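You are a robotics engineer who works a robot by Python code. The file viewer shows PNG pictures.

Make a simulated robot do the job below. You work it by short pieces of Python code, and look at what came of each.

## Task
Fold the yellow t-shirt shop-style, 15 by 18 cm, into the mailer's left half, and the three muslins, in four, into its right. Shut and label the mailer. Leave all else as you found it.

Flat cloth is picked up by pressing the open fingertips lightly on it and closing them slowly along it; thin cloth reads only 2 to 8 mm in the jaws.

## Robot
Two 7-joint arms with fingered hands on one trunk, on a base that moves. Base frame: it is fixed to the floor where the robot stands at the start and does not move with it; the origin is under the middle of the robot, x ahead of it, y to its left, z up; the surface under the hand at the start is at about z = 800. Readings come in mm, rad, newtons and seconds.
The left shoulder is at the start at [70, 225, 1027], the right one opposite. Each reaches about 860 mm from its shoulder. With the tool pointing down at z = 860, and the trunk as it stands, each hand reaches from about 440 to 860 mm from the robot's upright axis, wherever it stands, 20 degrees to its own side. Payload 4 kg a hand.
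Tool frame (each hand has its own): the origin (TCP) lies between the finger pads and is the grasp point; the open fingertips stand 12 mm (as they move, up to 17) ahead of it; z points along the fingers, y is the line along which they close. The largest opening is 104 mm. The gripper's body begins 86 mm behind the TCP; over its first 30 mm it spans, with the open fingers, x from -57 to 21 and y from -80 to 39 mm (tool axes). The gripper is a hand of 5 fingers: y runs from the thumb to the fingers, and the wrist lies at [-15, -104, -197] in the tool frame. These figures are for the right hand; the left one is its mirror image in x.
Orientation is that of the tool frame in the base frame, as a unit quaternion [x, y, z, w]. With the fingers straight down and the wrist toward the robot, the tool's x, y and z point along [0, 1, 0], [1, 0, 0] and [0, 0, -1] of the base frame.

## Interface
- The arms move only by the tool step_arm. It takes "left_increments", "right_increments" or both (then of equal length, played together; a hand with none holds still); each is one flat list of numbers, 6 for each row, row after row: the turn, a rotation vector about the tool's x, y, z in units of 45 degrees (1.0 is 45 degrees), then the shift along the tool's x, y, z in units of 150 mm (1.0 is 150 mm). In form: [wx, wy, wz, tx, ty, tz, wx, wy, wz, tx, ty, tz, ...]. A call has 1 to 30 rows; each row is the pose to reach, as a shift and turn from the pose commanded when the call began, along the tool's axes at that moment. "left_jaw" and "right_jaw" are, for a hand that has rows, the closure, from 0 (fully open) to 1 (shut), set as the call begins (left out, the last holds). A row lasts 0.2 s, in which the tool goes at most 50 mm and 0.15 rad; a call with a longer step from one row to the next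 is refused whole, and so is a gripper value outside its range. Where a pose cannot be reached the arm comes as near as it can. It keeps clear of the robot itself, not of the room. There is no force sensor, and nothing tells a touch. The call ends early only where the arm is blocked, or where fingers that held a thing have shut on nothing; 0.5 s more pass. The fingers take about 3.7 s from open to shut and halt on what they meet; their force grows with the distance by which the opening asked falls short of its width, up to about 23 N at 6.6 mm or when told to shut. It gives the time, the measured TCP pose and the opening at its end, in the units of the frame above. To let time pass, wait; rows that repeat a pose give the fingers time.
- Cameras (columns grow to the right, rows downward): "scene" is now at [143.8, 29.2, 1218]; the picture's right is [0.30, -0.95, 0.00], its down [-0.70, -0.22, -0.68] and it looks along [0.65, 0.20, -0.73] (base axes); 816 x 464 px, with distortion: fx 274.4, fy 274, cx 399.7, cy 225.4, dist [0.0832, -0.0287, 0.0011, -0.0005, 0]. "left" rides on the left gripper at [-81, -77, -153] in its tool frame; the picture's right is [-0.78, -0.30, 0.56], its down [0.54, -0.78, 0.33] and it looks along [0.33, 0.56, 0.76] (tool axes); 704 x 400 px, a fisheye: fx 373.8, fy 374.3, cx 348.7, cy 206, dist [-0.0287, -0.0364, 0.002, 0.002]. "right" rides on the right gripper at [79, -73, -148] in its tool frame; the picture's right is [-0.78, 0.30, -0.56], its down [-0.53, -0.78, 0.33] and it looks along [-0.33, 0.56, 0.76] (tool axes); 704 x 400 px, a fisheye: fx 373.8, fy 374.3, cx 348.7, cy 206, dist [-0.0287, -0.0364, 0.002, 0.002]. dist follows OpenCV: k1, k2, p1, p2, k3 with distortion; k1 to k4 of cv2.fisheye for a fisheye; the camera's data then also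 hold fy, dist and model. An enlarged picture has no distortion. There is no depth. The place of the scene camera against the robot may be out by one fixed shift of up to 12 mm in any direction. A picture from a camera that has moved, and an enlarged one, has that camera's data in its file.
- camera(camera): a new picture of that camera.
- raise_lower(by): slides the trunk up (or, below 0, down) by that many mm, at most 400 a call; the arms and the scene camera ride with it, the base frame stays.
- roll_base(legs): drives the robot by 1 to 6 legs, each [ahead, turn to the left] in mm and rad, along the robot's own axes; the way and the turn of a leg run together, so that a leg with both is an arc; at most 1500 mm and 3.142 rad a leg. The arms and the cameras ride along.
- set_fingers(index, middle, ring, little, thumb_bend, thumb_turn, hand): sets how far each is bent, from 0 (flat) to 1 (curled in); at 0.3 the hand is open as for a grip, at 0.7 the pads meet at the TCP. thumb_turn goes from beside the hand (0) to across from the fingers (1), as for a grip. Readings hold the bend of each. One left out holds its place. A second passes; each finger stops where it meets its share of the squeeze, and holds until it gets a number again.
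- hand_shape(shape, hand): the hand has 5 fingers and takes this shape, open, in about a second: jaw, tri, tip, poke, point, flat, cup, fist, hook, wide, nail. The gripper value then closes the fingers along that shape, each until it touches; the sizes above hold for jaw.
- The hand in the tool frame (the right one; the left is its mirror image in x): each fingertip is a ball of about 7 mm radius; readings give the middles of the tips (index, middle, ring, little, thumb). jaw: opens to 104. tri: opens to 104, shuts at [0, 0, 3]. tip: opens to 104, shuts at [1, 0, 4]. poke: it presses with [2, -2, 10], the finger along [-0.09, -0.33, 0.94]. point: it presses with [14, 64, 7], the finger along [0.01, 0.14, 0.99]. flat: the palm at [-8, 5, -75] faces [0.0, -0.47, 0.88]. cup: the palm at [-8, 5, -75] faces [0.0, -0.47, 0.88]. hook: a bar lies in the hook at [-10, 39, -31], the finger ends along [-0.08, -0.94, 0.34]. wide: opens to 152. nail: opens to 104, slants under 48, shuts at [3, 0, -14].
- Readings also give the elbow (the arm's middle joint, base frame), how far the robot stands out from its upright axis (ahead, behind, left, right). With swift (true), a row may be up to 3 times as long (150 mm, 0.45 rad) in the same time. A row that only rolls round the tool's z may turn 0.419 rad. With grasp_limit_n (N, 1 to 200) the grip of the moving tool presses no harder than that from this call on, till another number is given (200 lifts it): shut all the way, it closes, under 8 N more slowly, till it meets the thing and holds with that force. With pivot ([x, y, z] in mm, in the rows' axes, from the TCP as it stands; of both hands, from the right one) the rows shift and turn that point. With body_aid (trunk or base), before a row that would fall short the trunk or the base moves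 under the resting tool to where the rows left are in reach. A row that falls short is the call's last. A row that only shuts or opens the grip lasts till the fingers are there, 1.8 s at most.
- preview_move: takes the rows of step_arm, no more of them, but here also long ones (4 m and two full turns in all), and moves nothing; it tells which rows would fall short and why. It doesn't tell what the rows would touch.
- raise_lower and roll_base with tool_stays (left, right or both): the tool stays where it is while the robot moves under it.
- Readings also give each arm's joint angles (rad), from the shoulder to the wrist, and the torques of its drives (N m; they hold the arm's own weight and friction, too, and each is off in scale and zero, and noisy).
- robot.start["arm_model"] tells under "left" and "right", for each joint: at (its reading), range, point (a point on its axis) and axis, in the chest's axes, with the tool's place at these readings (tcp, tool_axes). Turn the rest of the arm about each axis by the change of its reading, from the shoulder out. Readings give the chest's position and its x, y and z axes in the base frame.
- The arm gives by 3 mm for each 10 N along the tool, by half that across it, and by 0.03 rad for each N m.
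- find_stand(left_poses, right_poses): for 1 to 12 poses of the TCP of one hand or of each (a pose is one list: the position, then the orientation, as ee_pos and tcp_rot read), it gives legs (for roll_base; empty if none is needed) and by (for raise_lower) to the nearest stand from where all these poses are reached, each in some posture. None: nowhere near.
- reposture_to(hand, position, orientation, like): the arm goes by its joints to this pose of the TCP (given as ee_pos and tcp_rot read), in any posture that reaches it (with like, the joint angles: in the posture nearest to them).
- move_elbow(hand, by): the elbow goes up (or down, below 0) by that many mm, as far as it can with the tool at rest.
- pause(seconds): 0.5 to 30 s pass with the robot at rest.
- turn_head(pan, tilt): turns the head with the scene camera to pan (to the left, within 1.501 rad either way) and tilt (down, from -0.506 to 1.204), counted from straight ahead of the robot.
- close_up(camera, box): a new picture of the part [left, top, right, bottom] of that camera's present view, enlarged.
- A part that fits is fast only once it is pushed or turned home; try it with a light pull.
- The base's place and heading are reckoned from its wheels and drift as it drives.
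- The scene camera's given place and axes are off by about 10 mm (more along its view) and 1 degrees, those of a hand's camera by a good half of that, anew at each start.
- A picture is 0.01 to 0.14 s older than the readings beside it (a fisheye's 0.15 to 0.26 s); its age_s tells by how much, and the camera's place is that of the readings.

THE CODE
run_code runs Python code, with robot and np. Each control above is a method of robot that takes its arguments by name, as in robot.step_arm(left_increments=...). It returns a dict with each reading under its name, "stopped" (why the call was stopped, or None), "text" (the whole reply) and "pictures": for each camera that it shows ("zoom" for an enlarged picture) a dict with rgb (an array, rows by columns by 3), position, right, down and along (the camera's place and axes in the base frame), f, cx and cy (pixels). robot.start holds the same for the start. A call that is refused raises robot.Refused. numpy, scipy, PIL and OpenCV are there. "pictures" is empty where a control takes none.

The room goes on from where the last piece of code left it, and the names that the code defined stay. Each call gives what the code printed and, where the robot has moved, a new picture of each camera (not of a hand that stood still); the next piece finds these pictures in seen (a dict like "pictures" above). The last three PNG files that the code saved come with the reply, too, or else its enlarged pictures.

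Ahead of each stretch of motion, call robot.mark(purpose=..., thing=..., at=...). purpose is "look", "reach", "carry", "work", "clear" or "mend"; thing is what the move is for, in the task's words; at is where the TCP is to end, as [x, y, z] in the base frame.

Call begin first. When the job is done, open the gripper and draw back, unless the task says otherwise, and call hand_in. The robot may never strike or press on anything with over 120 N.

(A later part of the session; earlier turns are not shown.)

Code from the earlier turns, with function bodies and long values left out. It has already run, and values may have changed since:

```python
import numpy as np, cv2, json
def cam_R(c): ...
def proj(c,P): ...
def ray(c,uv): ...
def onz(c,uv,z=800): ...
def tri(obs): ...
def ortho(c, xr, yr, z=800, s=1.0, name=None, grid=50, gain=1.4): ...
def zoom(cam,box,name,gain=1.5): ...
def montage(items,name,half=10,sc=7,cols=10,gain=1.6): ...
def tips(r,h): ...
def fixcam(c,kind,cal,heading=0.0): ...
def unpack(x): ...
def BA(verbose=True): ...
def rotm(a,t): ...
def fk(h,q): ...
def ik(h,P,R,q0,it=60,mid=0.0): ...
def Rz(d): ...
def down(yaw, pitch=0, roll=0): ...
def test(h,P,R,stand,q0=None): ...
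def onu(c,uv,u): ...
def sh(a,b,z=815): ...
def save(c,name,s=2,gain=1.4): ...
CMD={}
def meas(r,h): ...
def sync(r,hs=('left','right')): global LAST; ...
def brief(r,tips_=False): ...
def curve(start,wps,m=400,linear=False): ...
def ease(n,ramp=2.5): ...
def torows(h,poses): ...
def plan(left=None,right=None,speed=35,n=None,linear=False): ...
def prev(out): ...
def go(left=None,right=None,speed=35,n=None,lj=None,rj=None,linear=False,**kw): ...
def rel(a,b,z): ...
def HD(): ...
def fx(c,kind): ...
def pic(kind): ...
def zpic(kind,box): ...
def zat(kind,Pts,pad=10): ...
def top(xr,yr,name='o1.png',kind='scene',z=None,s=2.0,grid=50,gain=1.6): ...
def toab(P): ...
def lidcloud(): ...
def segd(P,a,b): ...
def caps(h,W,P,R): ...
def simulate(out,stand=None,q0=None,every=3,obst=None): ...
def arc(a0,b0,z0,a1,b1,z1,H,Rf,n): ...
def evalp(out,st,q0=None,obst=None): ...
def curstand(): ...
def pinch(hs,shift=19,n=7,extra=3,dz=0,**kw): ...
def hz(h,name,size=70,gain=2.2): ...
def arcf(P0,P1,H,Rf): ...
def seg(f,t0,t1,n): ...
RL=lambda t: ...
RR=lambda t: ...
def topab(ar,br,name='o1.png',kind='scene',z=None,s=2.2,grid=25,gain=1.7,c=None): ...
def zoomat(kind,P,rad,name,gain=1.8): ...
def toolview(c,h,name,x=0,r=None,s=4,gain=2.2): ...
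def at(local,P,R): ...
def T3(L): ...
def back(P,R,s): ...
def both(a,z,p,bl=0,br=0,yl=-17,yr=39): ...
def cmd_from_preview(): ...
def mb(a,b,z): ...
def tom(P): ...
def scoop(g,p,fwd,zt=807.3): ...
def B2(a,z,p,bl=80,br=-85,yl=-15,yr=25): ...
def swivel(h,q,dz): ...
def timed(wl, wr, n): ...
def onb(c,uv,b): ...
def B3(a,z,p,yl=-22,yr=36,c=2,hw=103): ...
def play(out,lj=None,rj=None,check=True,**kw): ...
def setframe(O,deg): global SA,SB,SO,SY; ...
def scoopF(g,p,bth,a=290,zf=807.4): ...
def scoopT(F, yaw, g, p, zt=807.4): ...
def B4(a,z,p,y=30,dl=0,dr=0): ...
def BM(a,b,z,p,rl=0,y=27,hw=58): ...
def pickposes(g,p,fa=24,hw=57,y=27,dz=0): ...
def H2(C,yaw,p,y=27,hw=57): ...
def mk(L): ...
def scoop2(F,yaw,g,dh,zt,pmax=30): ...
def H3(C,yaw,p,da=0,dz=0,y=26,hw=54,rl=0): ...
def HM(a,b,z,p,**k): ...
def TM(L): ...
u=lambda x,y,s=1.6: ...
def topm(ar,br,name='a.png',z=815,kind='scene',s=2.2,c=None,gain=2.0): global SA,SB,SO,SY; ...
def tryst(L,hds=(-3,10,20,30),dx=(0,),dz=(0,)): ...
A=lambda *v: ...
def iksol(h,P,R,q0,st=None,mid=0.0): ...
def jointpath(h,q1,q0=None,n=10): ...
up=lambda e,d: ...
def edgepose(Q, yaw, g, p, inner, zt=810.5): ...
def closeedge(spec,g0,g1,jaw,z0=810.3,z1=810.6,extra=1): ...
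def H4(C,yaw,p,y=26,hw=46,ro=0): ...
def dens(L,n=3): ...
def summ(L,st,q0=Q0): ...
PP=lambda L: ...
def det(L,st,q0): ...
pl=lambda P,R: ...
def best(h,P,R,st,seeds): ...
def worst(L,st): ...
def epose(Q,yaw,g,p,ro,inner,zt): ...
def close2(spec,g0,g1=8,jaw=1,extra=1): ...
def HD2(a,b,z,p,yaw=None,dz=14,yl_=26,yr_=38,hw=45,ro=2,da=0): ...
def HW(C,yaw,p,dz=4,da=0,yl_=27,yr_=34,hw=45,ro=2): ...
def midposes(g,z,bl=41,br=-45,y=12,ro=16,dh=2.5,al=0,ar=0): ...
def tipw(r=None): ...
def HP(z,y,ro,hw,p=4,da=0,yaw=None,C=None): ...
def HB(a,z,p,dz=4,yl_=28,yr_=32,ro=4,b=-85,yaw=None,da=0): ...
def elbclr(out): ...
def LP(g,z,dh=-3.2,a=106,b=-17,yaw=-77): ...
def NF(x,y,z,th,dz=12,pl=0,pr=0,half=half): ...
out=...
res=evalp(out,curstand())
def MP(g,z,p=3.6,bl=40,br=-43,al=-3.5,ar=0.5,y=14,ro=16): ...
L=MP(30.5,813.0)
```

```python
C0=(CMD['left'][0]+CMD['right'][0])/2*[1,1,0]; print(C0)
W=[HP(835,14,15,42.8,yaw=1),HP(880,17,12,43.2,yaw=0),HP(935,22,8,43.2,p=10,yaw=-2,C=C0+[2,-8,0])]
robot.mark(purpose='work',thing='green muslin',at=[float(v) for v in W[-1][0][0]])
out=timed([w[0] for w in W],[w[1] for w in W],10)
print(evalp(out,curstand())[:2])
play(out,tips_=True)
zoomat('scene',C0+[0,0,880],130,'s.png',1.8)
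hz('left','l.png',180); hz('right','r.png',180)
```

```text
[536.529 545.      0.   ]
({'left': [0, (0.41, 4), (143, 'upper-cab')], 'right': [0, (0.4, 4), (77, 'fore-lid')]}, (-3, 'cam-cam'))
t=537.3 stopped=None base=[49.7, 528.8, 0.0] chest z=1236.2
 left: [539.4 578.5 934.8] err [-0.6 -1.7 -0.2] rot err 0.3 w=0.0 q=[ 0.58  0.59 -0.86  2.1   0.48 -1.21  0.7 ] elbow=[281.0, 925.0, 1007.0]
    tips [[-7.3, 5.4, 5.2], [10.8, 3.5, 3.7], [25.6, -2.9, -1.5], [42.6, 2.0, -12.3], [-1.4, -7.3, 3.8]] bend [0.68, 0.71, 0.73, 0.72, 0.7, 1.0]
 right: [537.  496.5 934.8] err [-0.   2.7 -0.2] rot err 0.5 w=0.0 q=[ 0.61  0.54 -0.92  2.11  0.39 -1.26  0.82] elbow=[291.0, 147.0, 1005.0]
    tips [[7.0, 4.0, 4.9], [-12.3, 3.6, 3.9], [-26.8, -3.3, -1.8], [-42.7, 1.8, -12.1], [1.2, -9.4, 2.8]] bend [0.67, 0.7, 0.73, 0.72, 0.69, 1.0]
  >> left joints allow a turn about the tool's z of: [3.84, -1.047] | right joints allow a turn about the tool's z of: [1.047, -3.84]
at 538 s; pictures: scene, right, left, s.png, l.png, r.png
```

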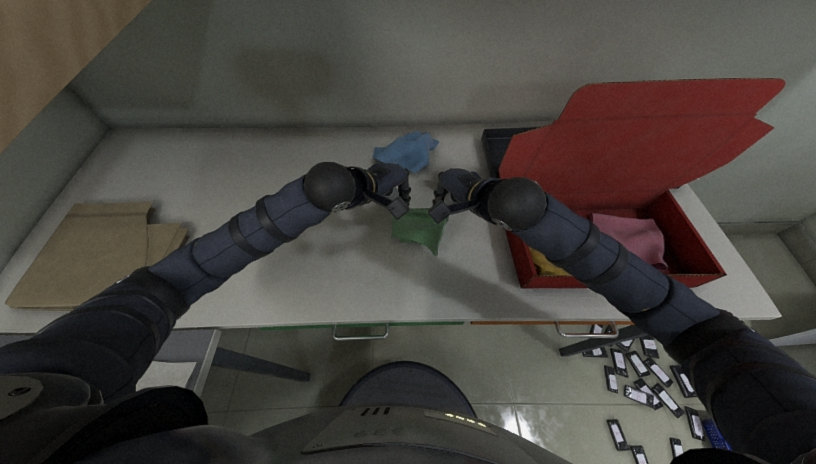

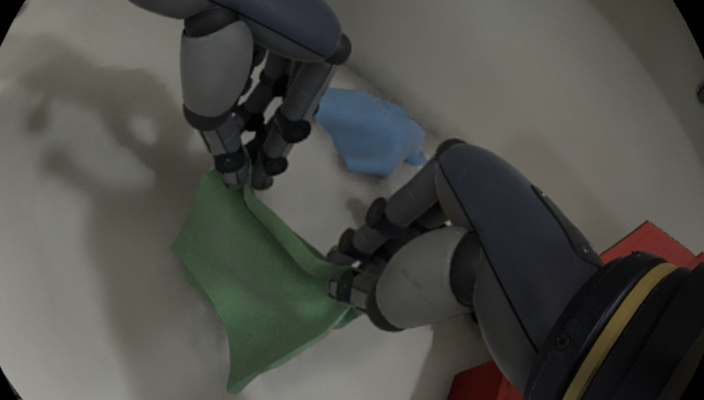

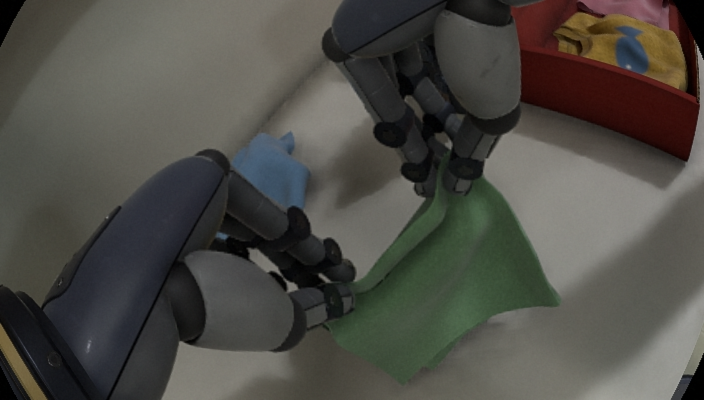

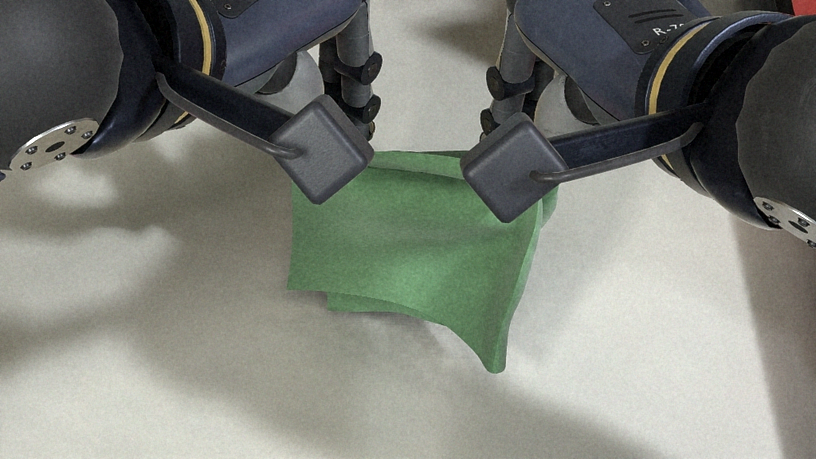

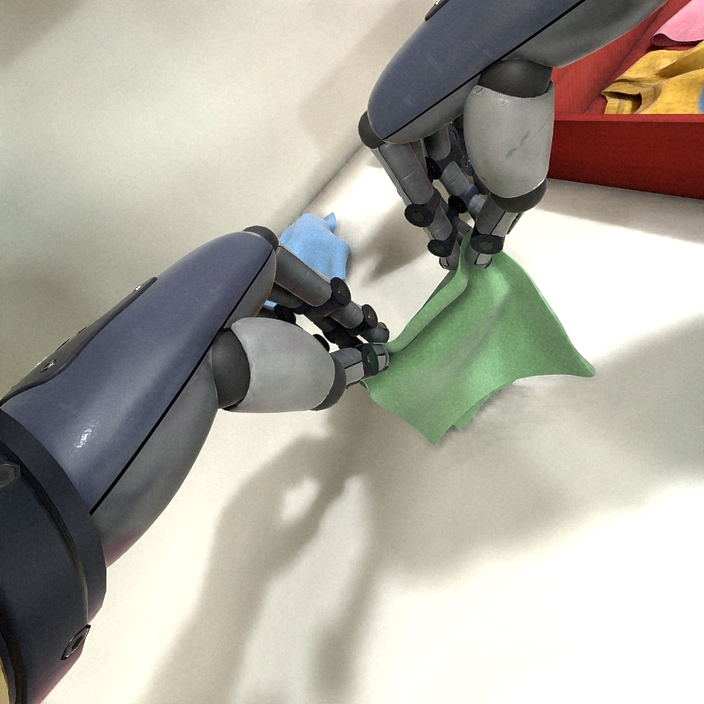

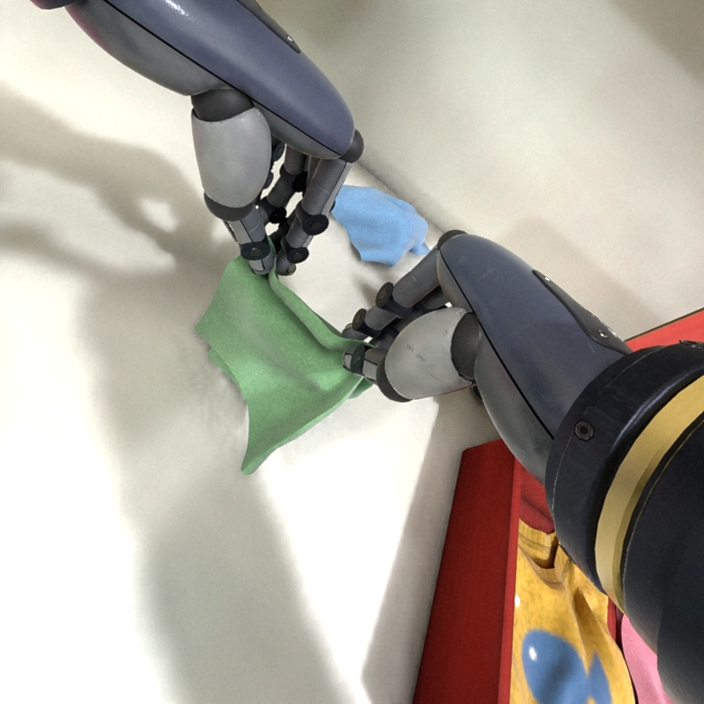

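```python
W=[HW([542,510,995],-4,21,dz=2,yl_=25,yr_=28,hw=42,ro=5),HW([550,465,1030],-7,30,hw=42)]
out=timed([w[0] for w in W],[w[1] for w in W],8)
print(evalp(out,curstand())[:2])
robot.mark(purpose='carry',thing='green muslin',at=[float(v) for v in HB(145,845,10)[0][0]])
play(out)
r=robot.roll_base(legs=[[0,-0.91],[90,0.36]]); sync(r); brief(r)
print([tom(CMD[h][0]).round() for h in ('left','right')],curstand())
c=topm((-80,260),(-220,220),'o1.png',z=872,s=2.0,gain=1.9)
zl=hz('left','l.png',180); zr=hz('right','r.png',180)
```

```text
({'left': [0, (0.31, 4), (136, 'upper-cab')], 'right': [0, (0.17, 4), (69, 'fing-lid')]}, (5, 'cam-cam'))
t=540.1 stopped=None base=[49.7, 528.8, 0.0] chest z=1236.1
 left: [ 554.4  505.9 1031.9] err [-0.7 -0.8 -0.1] rot err 0.2 w=0.0 q=[ 0.67  0.46 -0.9   2.18  0.28 -1.11  0.65] elbow=[312.0, 887.0, 1006.0]
 right: [ 544.4  425.4 1028.1] err [-0.5  2.1  0.1] rot err 0.4 w=0.0 q=[ 0.53  0.86 -0.74  2.34  0.37 -0.96  0.76] elbow=[241.0, 63.0, 1049.0]
  >> left joints allow a turn about the tool's z of: [4.189, -1.222] | right joints allow a turn about the tool's z of: [1.396, -5.061]
t=544.7 stopped=None base=[111.1, 470.4, -0.544] chest z=1236.1
 left: [ 535.4  185.6 1031.2] err [0. 0. 0.] rot err 0.0 w=0.0 q=[ 0.66  0.46 -0.89  2.18  0.28 -1.11  0.65] elbow=[525.0, 637.0, 1006.0]
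 right: [ 485.1  121.8 1027.4] err [0. 0. 0.] rot err 0.0 w=0.0 q=[ 0.53  0.86 -0.74  2.34  0.37 -0.96  0.75] elbow=[37.0, -30.0, 1049.0]
[array([97., 66.]), array([40.,  8.])] (112.0, 469.9, np.float64(-31.318478995808245), 1236.1)
at 546 s; pictures: scene, right, left, o1.png, l.png, r.png
```

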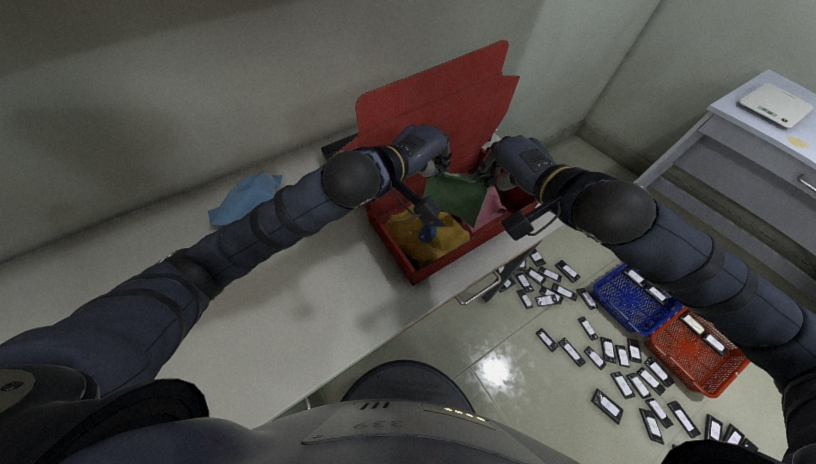

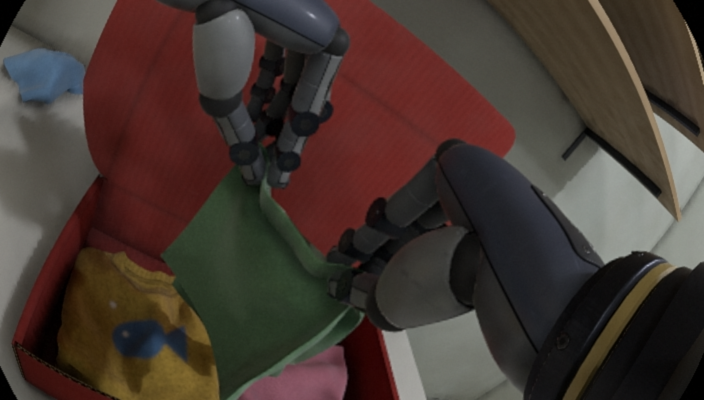

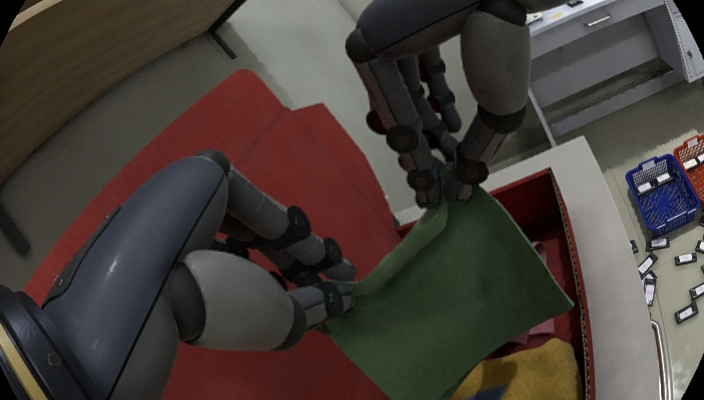

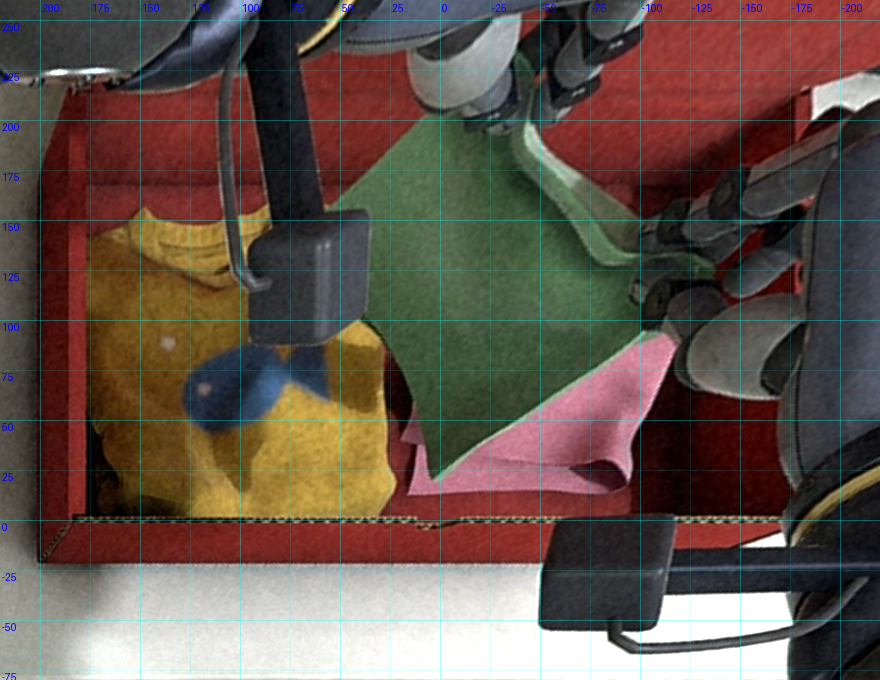

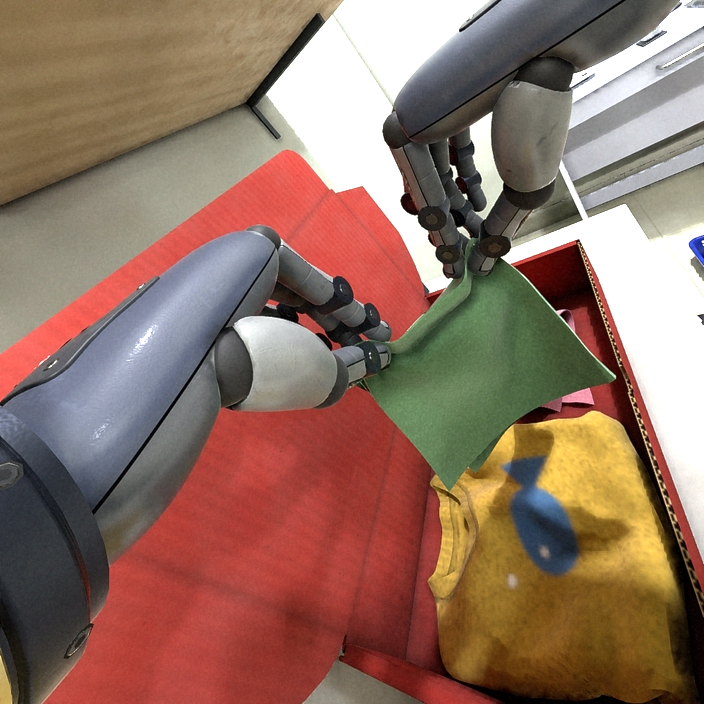

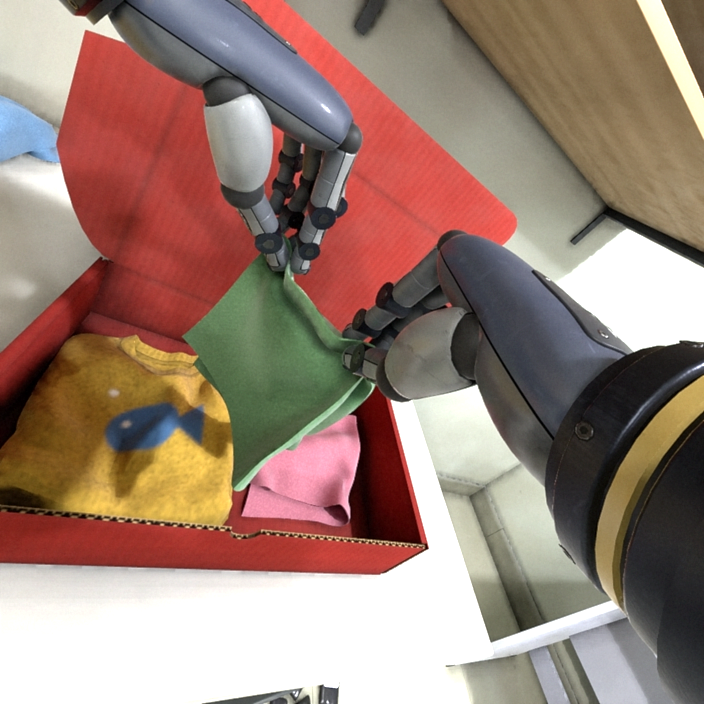

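```python
def HB(a,z,p,dz=3,yl_=28,yr_=32,ro=4,b=-87,yaw=None,da=0,hw=41.8): return HD2(a,b,z,p,dz=dz,hw=hw,yl_=yl_,yr_=yr_,ro=ro,yaw=yaw,da=da)
W1=[HB(10,1020,30,b=-20,yaw=-19),HB(-24,992,28,b=-70,yaw=-3),HB(-28,945,23)]
out=timed([w[0] for w in W1],[w[1] for w in W1],14)
res,arms,q1=evalp(out,curstand()); print(res,arms)
play(out)
zl=hz('left','l.png',190); zr=hz('right','r.png',190)
W2=[HB(20,934,21),HB(68,916,18),HB(114,890,15),HB(146,848,12)]
out=timed([w[0] for w in W2],[w[1] for w in W2],14); print(evalp(out,curstand())[:2])
```

```text
{'left': [0, (0.07, 2), (64, 'fing-lid')], 'right': [0, (0.18, 4), (61, 'fing-lid')]} (43, 'cam-cam')
t=549.6 stopped=None base=[111.1, 470.4, -0.544] chest z=1236.1
 left: [422.   60.9 948.1] err [-1.4 -0.8  1.6] rot err 0.6 w=0.0 q=[ 0.84 -0.26 -1.44  1.51 -0.27 -1.8   1.51] elbow=[434.0, 415.0, 1028.0]
 right: [429.8 -19.7 943.7] err [-1.   1.9  0.2] rot err 0.3 w=0.0 q=[ 0.71  1.07 -0.84  1.53  2.19 -0.98 -1.22] elbow=[12.0, -63.0, 1114.0]
  >> left joints allow a turn about the tool's z of: [3.142, 0.0] | right joints allow a turn about the tool's z of: [0.524, -2.269]
({'left': [0, (0.15, 2), (19, 'palm-lid')], 'right': [0, (0.66, 4), (18, 'fing-lid')]}, (19, 'cam-cam'))
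at 550 s; pictures: scene, right, left, l.png, r.png
```

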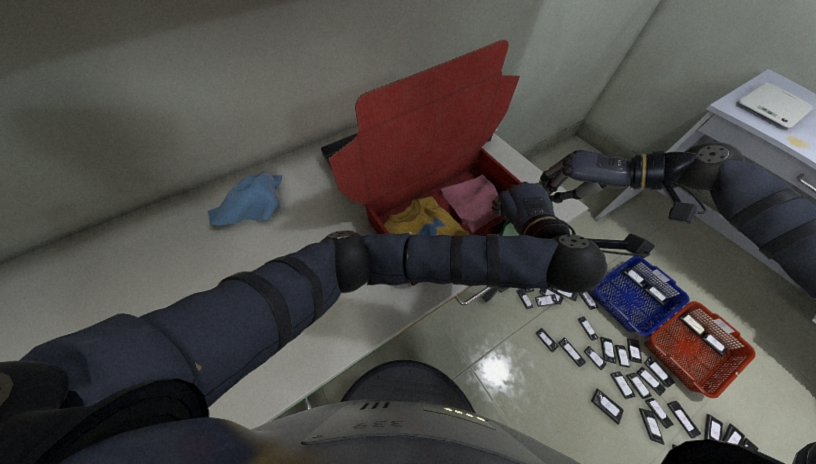

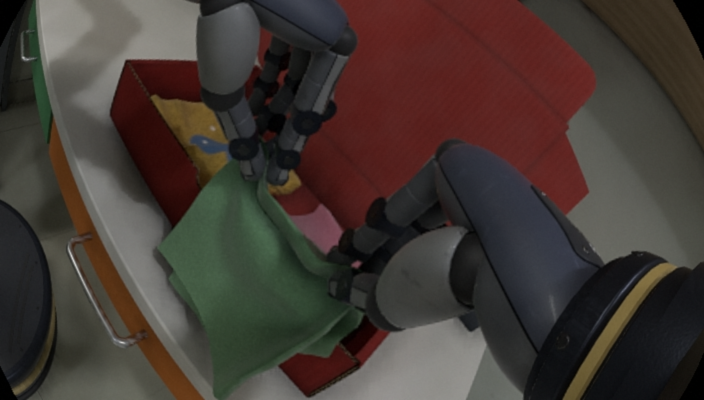

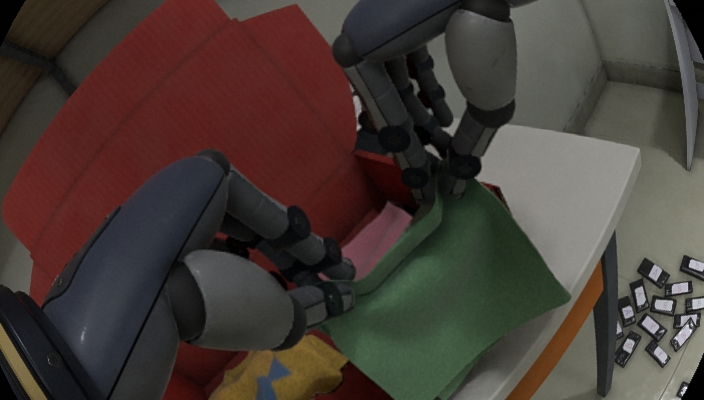

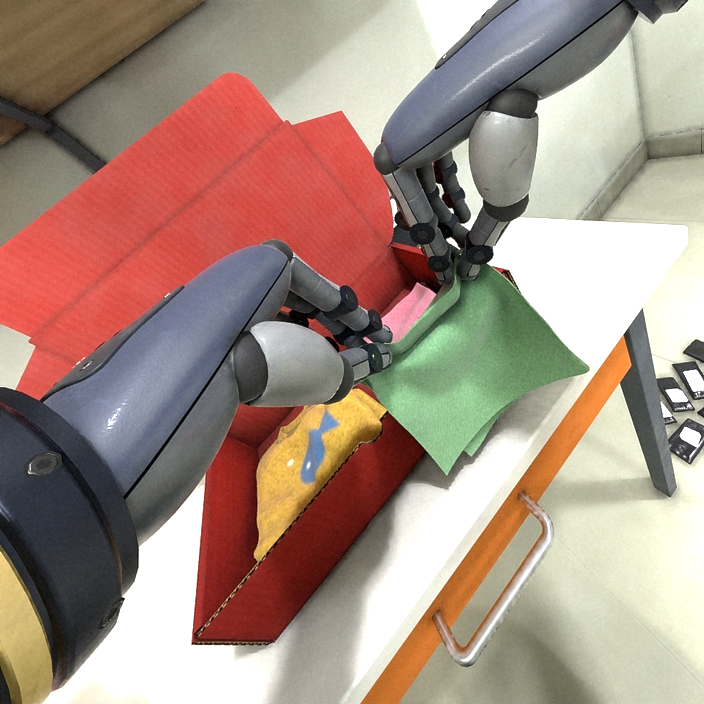

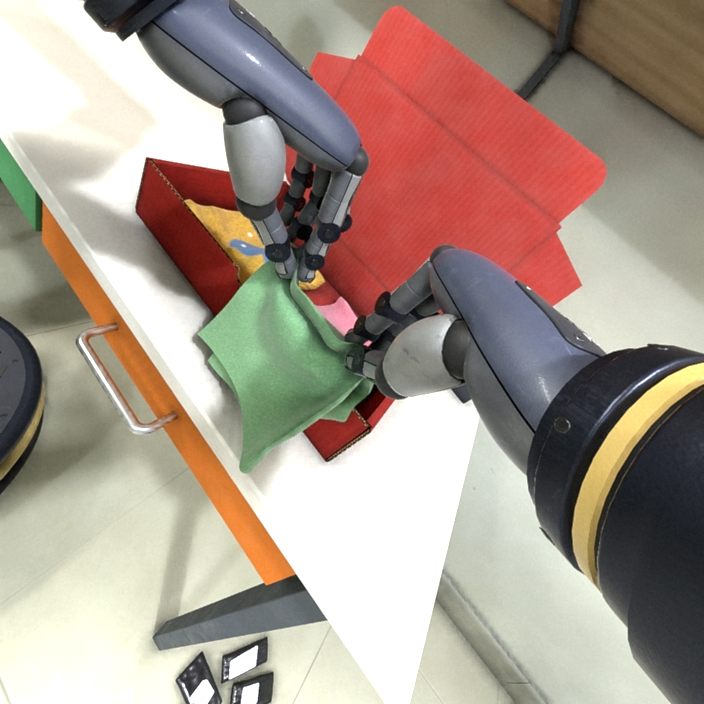

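```python
play(out)
zl=hz('left','l.png',190); zr=hz('right','r.png',190)
```

```text
t=553.3 stopped=None base=[111.1, 470.4, -0.544] chest z=1235.6
 left: [595.3  78.3 851.3] err [-1.2 -1.8  1.8] rot err 0.5 w=0.0 q=[ 1.02  0.01 -1.48  1.24  0.15 -1.3   1.57] elbow=[519.0, 466.0, 1063.0]
 right: [602.7  -0.9 846.9] err [-1.2  2.3  0.4] rot err 0.4 w=0.0 q=[ 1.03  0.41 -1.03  0.71  1.88 -1.06 -1.27] elbow=[225.0, 3.0, 1084.0]
  >> left joints allow a turn about the tool's z of: [1.222, -0.698] | right joints allow a turn about the tool's z of: [0.524, -0.175]
at 556 s; pictures: scene, right, left, l.png, r.png
```

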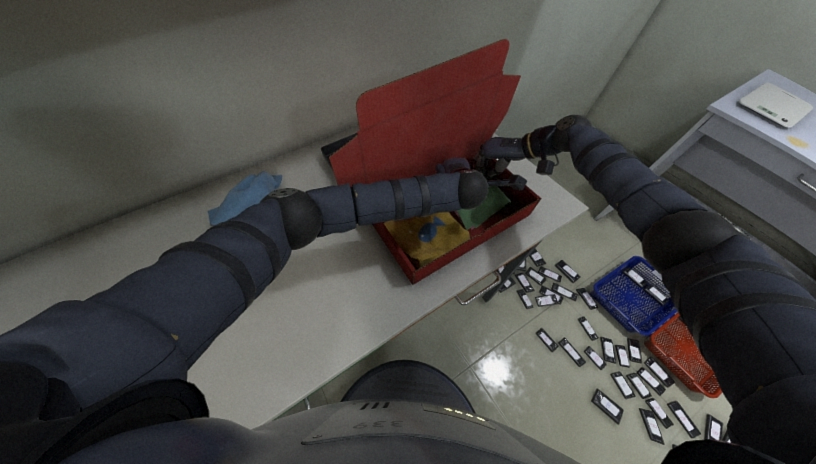

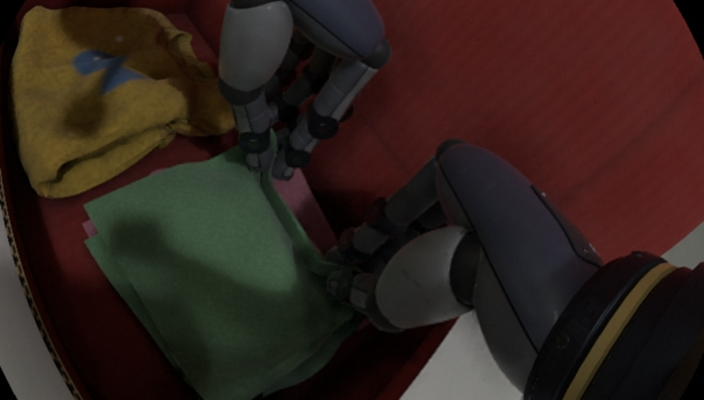

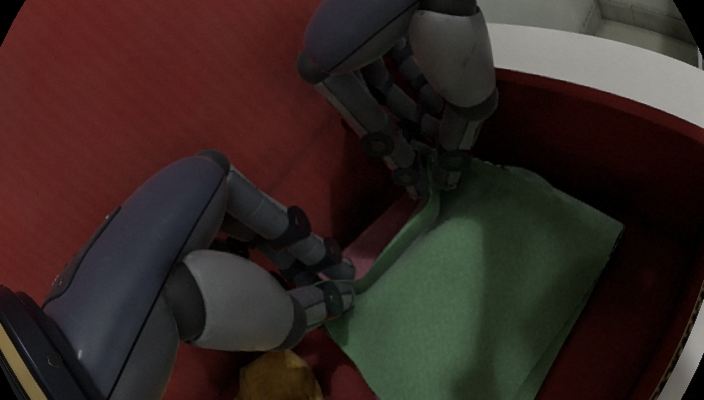

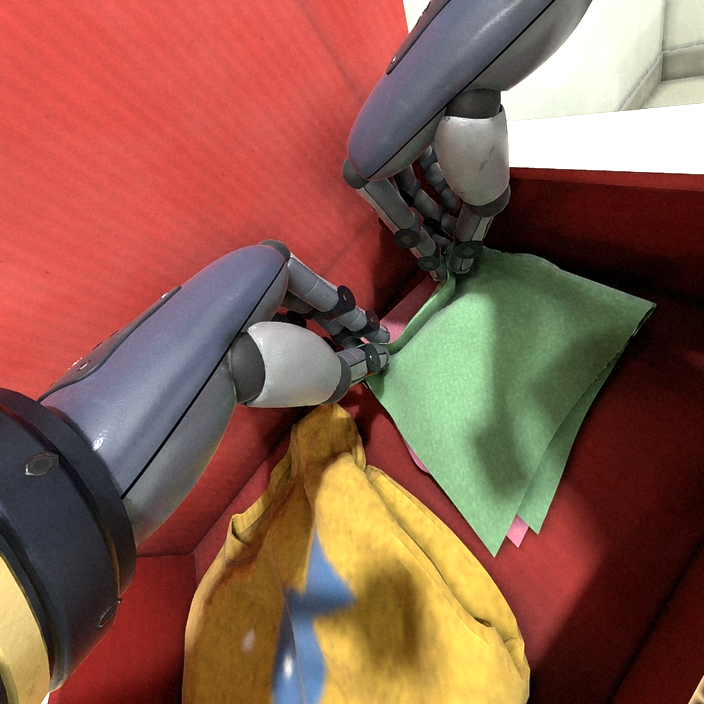

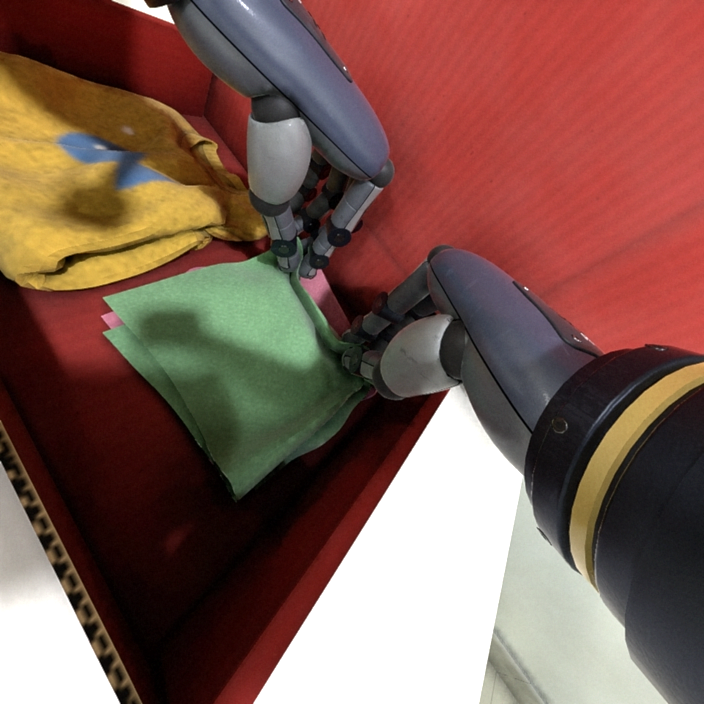

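```python
Pq=HB(146,843,10,hw=41)
robot.mark(purpose='clear',thing='green muslin',at=[float(v) for v in mb(85,120,1000)])
go(left=[Pq[0]],right=[Pq[1]],n=1,show=False)
Pq2=HB(147,846,10,hw=41)
play({'left':[Pq[0]]*3+[Pq2[0]],'right':[Pq[1]]*3+[Pq2[1]]},lj=0.76,rj=0.76,tips_=True)
zl=hz('left','l.png',150); zr=hz('right','r.png',150)
```

```text
t=559.9 stopped=None base=[111.2, 470.4, -0.544] chest z=1235.6
 left: [597.   79.4 848.1] err [-0.5 -0.   0.6] rot err 0.4 w=26.9 q=[ 1.02  0.01 -1.46  1.22  0.19 -1.29  1.54] elbow=[520.0, 465.0, 1064.0]
    tips [[-6.6, 19.2, 4.3], [10.6, 19.7, 4.2], [28.6, 19.8, 1.2], [43.5, 22.0, -11.8], [-0.3, -21.1, 3.0]] bend [0.6, 0.61, 0.6, 0.6, 0.6, 1.0]
 right: [604.6  -2.1 844.9] err [-0.2  0.2  0.4] rot err 0.3 w=25.9 q=[ 1.04  0.39 -1.05  0.7   1.86 -1.06 -1.25] elbow=[230.0, 4.0, 1088.0]
    tips [[6.0, 19.9, 3.9], [-11.0, 19.2, 3.5], [-27.7, 19.9, 0.1], [-42.8, 22.2, -12.2], [-0.4, -19.3, 3.2]] bend [0.6, 0.61, 0.61, 0.6, 0.6, 1.0]
  >> left joints allow a turn about the tool's z of: [1.222, -0.698] | right joints allow a turn about the tool's z of: [0.524, -0.175]
at 560 s; pictures: scene, right, left, l.png, r.png
```

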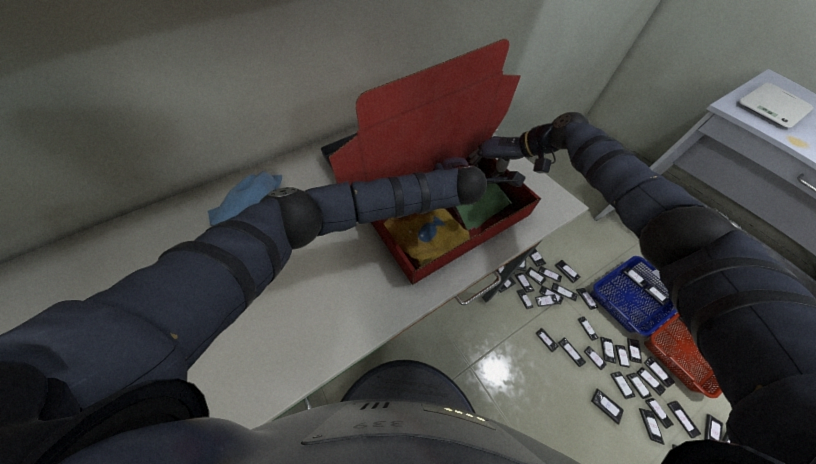

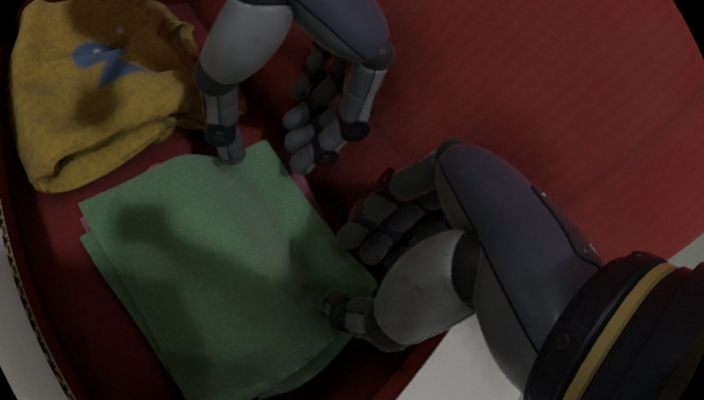

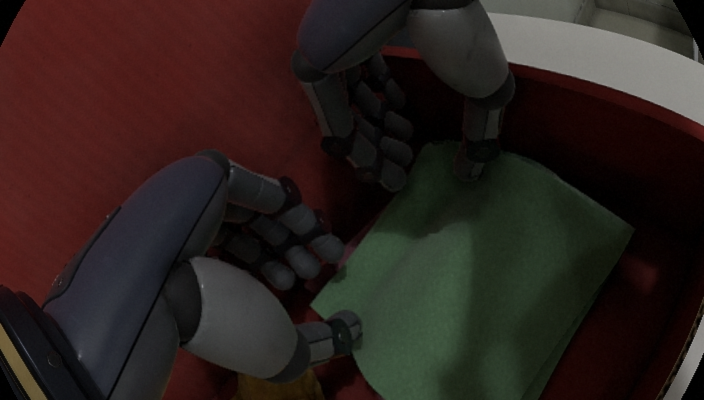

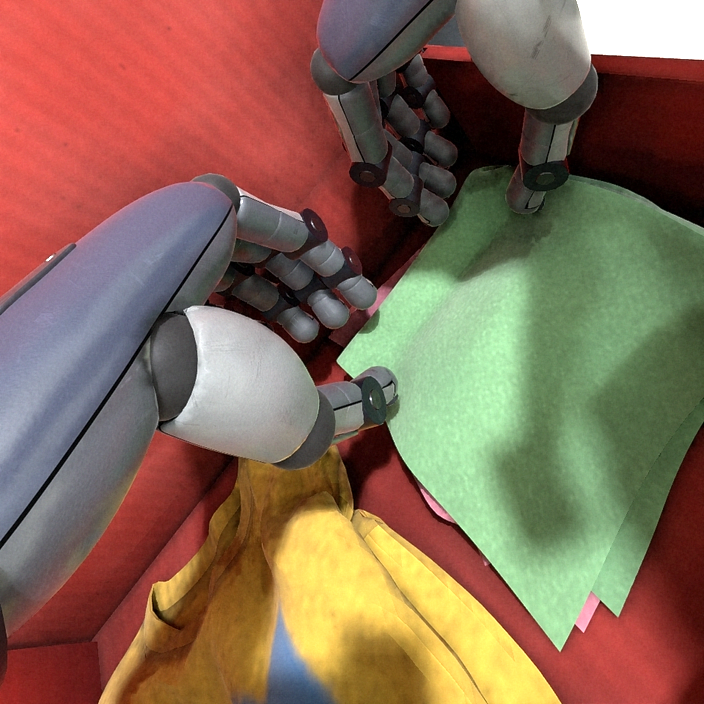

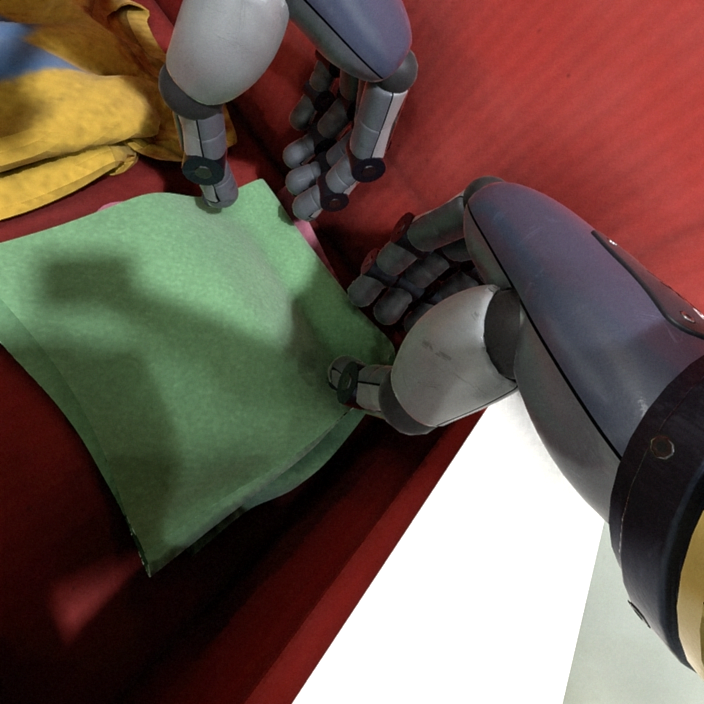

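```python
w1=HB(144,885,12); w2=HB(102,952,22)
Lh=(mb(85,120,995),down(-52,16,-4)); Rh=(mb(5,-75,1005),down(6,22,4))
Lm=(mb(85,50,988),down(-38,22,-4)); Rm=(mb(45,-105,990),down(20,24,4))
out=timed([w1[0],w2[0],Lm,Lh],[w1[1],w2[1],Rm,Rh],14)
res,arms,q=evalp(out,curstand()); print(res,arms,q)
play(out)
cl=pic('left'); save(cl,'l.png',1.6,2.2)
c=topm((-40,240),(-200,200),'o1.png',z=822,s=2.4,gain=2.2)
zoomat('scene',A(850,590,815),130,'s.png',1.8)
```

```text
{'left': [0, (0.24, 4), (16, 'palm-lid')], 'right': [0, (0.43, 4), (15, 'palm-lid')]} (13, 'cam-cam') {'left': array([ 1.146,  0.63 , -1.442,  2.275,  0.367, -1.332,  1.31 ]), 'right': array([ 0.721,  1.172, -0.87 ,  2.081,  1.147, -0.595,  0.207])}
t=563.5 stopped=None base=[111.1, 470.4, -0.544] chest z=1236.0
 left: [516.2 238.3 995.3] err [-1.4  0.5  0.3] rot err 0.1 w=26.6 q=[ 1.16  0.63 -1.46  2.28  0.37 -1.33  1.33] elbow=[599.0, 645.0, 1128.0]
 right: [ 457.9   36.  1005.5] err [-0.8  0.5  0.5] rot err 0.3 w=25.9 q=[ 0.86  1.22 -1.05  2.08  1.14 -0.52  0.26] elbow=[-13.0, -73.0, 1158.0]
  >> left joints allow a turn about the tool's z of: [1.047, -1.571] | right joints allow a turn about the tool's z of: [2.443, 0.0]
at 563 s; pictures: scene, right, left, l.png, o1.png, s.png
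```

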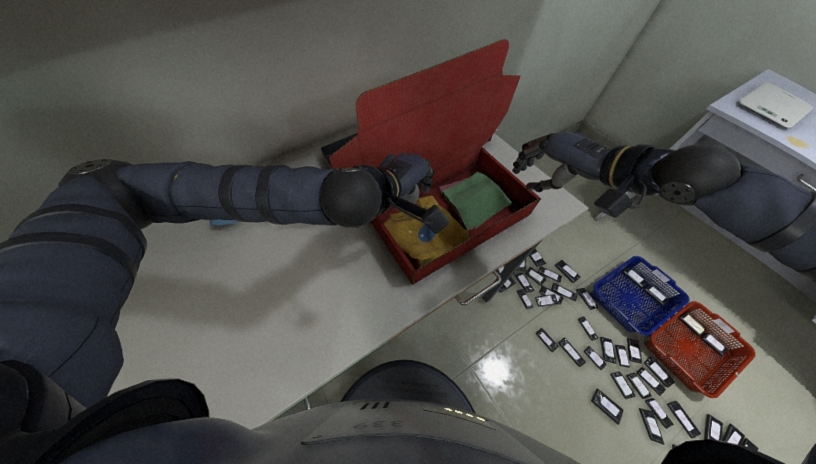

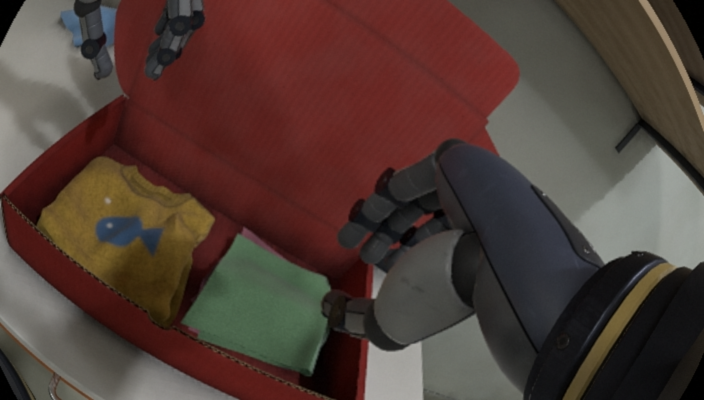

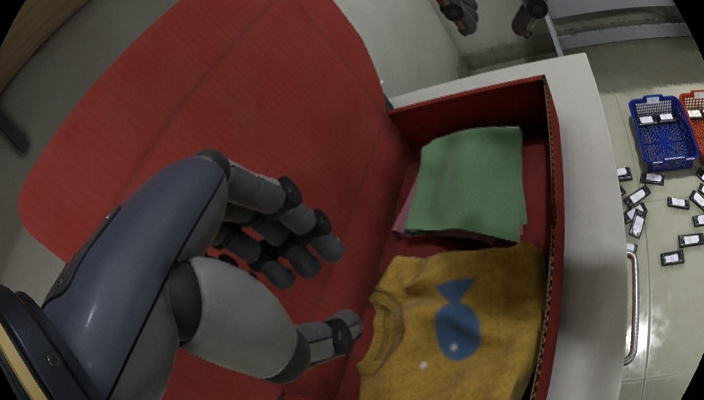

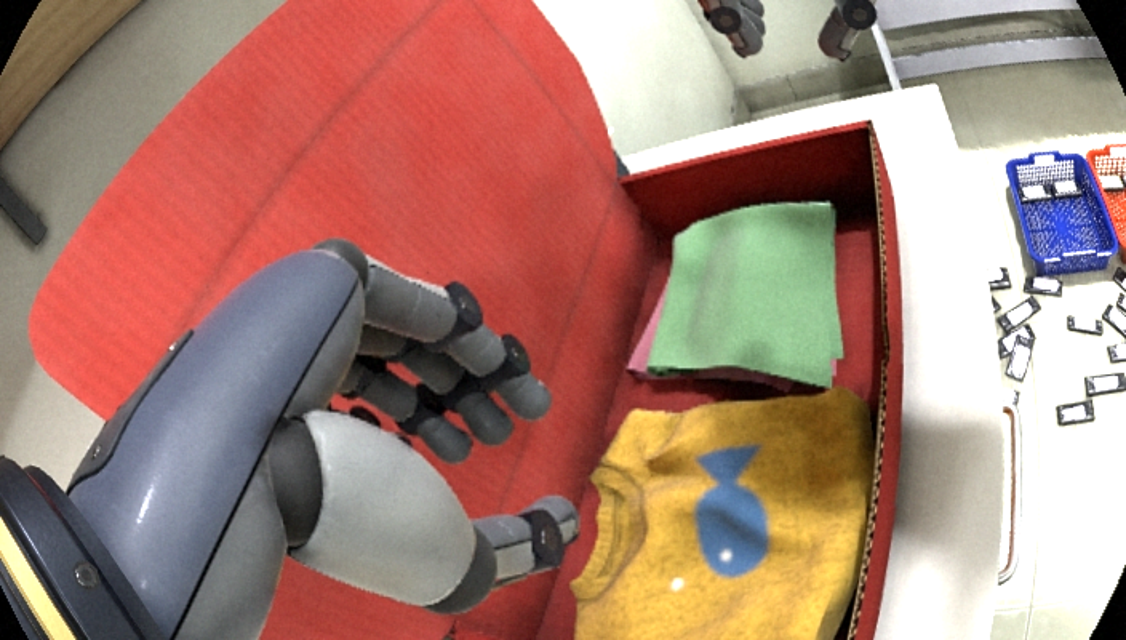

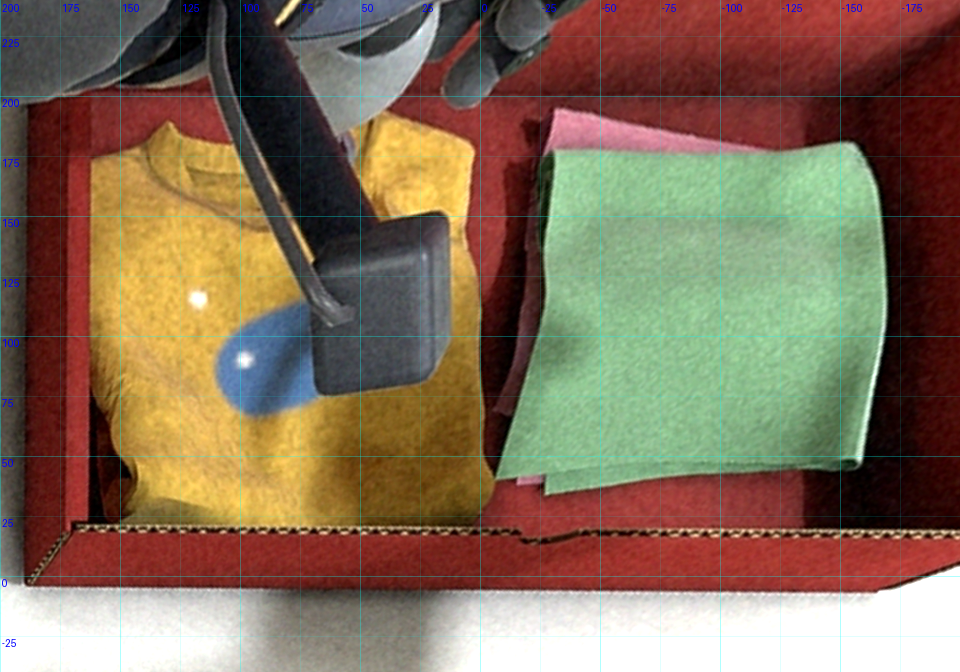

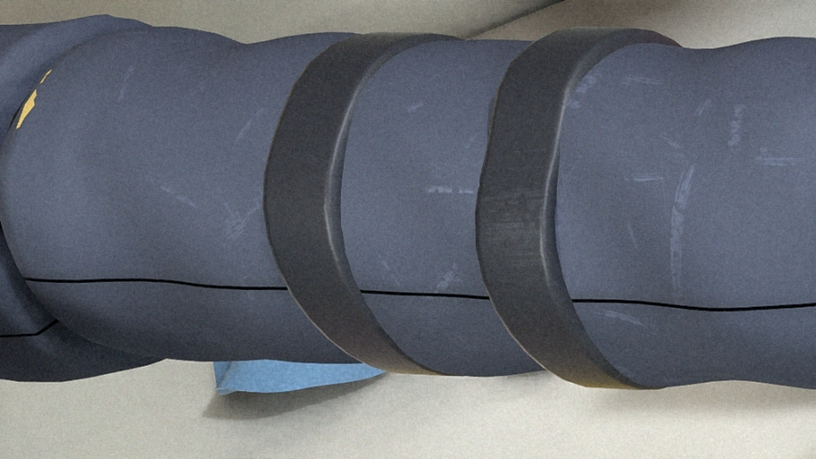

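```python
robot.mark(purpose='reach',thing='blue muslin',at=[770,560,825])
r=robot.move_elbow(hand='left',by=-130); LAST=r
r=robot.move_elbow(hand='right',by=-100); LAST=r; brief(r)
r=robot.roll_base(legs=[[-90,-0.36],[0,0.89]]); sync(r); brief(r); print(curstand())
zs=zoomat('scene',A(850,590,815),130,'s.png',1.8)
cr=pic('right'); uv=proj(cr,A(850,590,815)); zr=zpic('right',[uv[0]-90,uv[1]-70,uv[0]+90,uv[1]+70]); save(zr,'r.png',1,2.2)
```

```text
t=566.2 stopped=None base=[111.2, 470.4, -0.544] chest z=1236.3
 left: [516.6 237.9 995.7] err [-1.   0.1  0.7] rot err 0.1 w=26.6 q=[ 0.63  0.44 -0.91  2.28  0.24 -1.49  0.82] elbow=[515.0, 635.0, 996.0]
 right: [ 457.9   35.9 1005.3] err [-0.8  0.4  0.3] rot err 0.3 w=25.9 q=[ 0.38  0.95 -0.39  2.08  1.14 -0.86  0.02] elbow=[-6.0, -31.0, 1060.0]
t=570.2 stopped=None base=[41.6, 528.2, -0.004] chest z=1236.3
 left: [510.6 538.7 995.9] err [0. 0. 0.] rot err 0.0 w=26.6 q=[ 0.63  0.44 -0.91  2.28  0.24 -1.5   0.82] elbow=[305.0, 878.0, 996.0]
 right: [ 564.1  335.4 1005.3] err [0. 0. 0.] rot err 0.0 w=25.9 q=[ 0.38  0.96 -0.4   2.08  1.14 -0.85  0.02] elbow=[202.0, 38.0, 1060.0]
(43.3, 528.5, np.float64(-0.2807470727160841), 1236.3)
at 570 s; pictures: scene, right, left, s.png, r.png
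```

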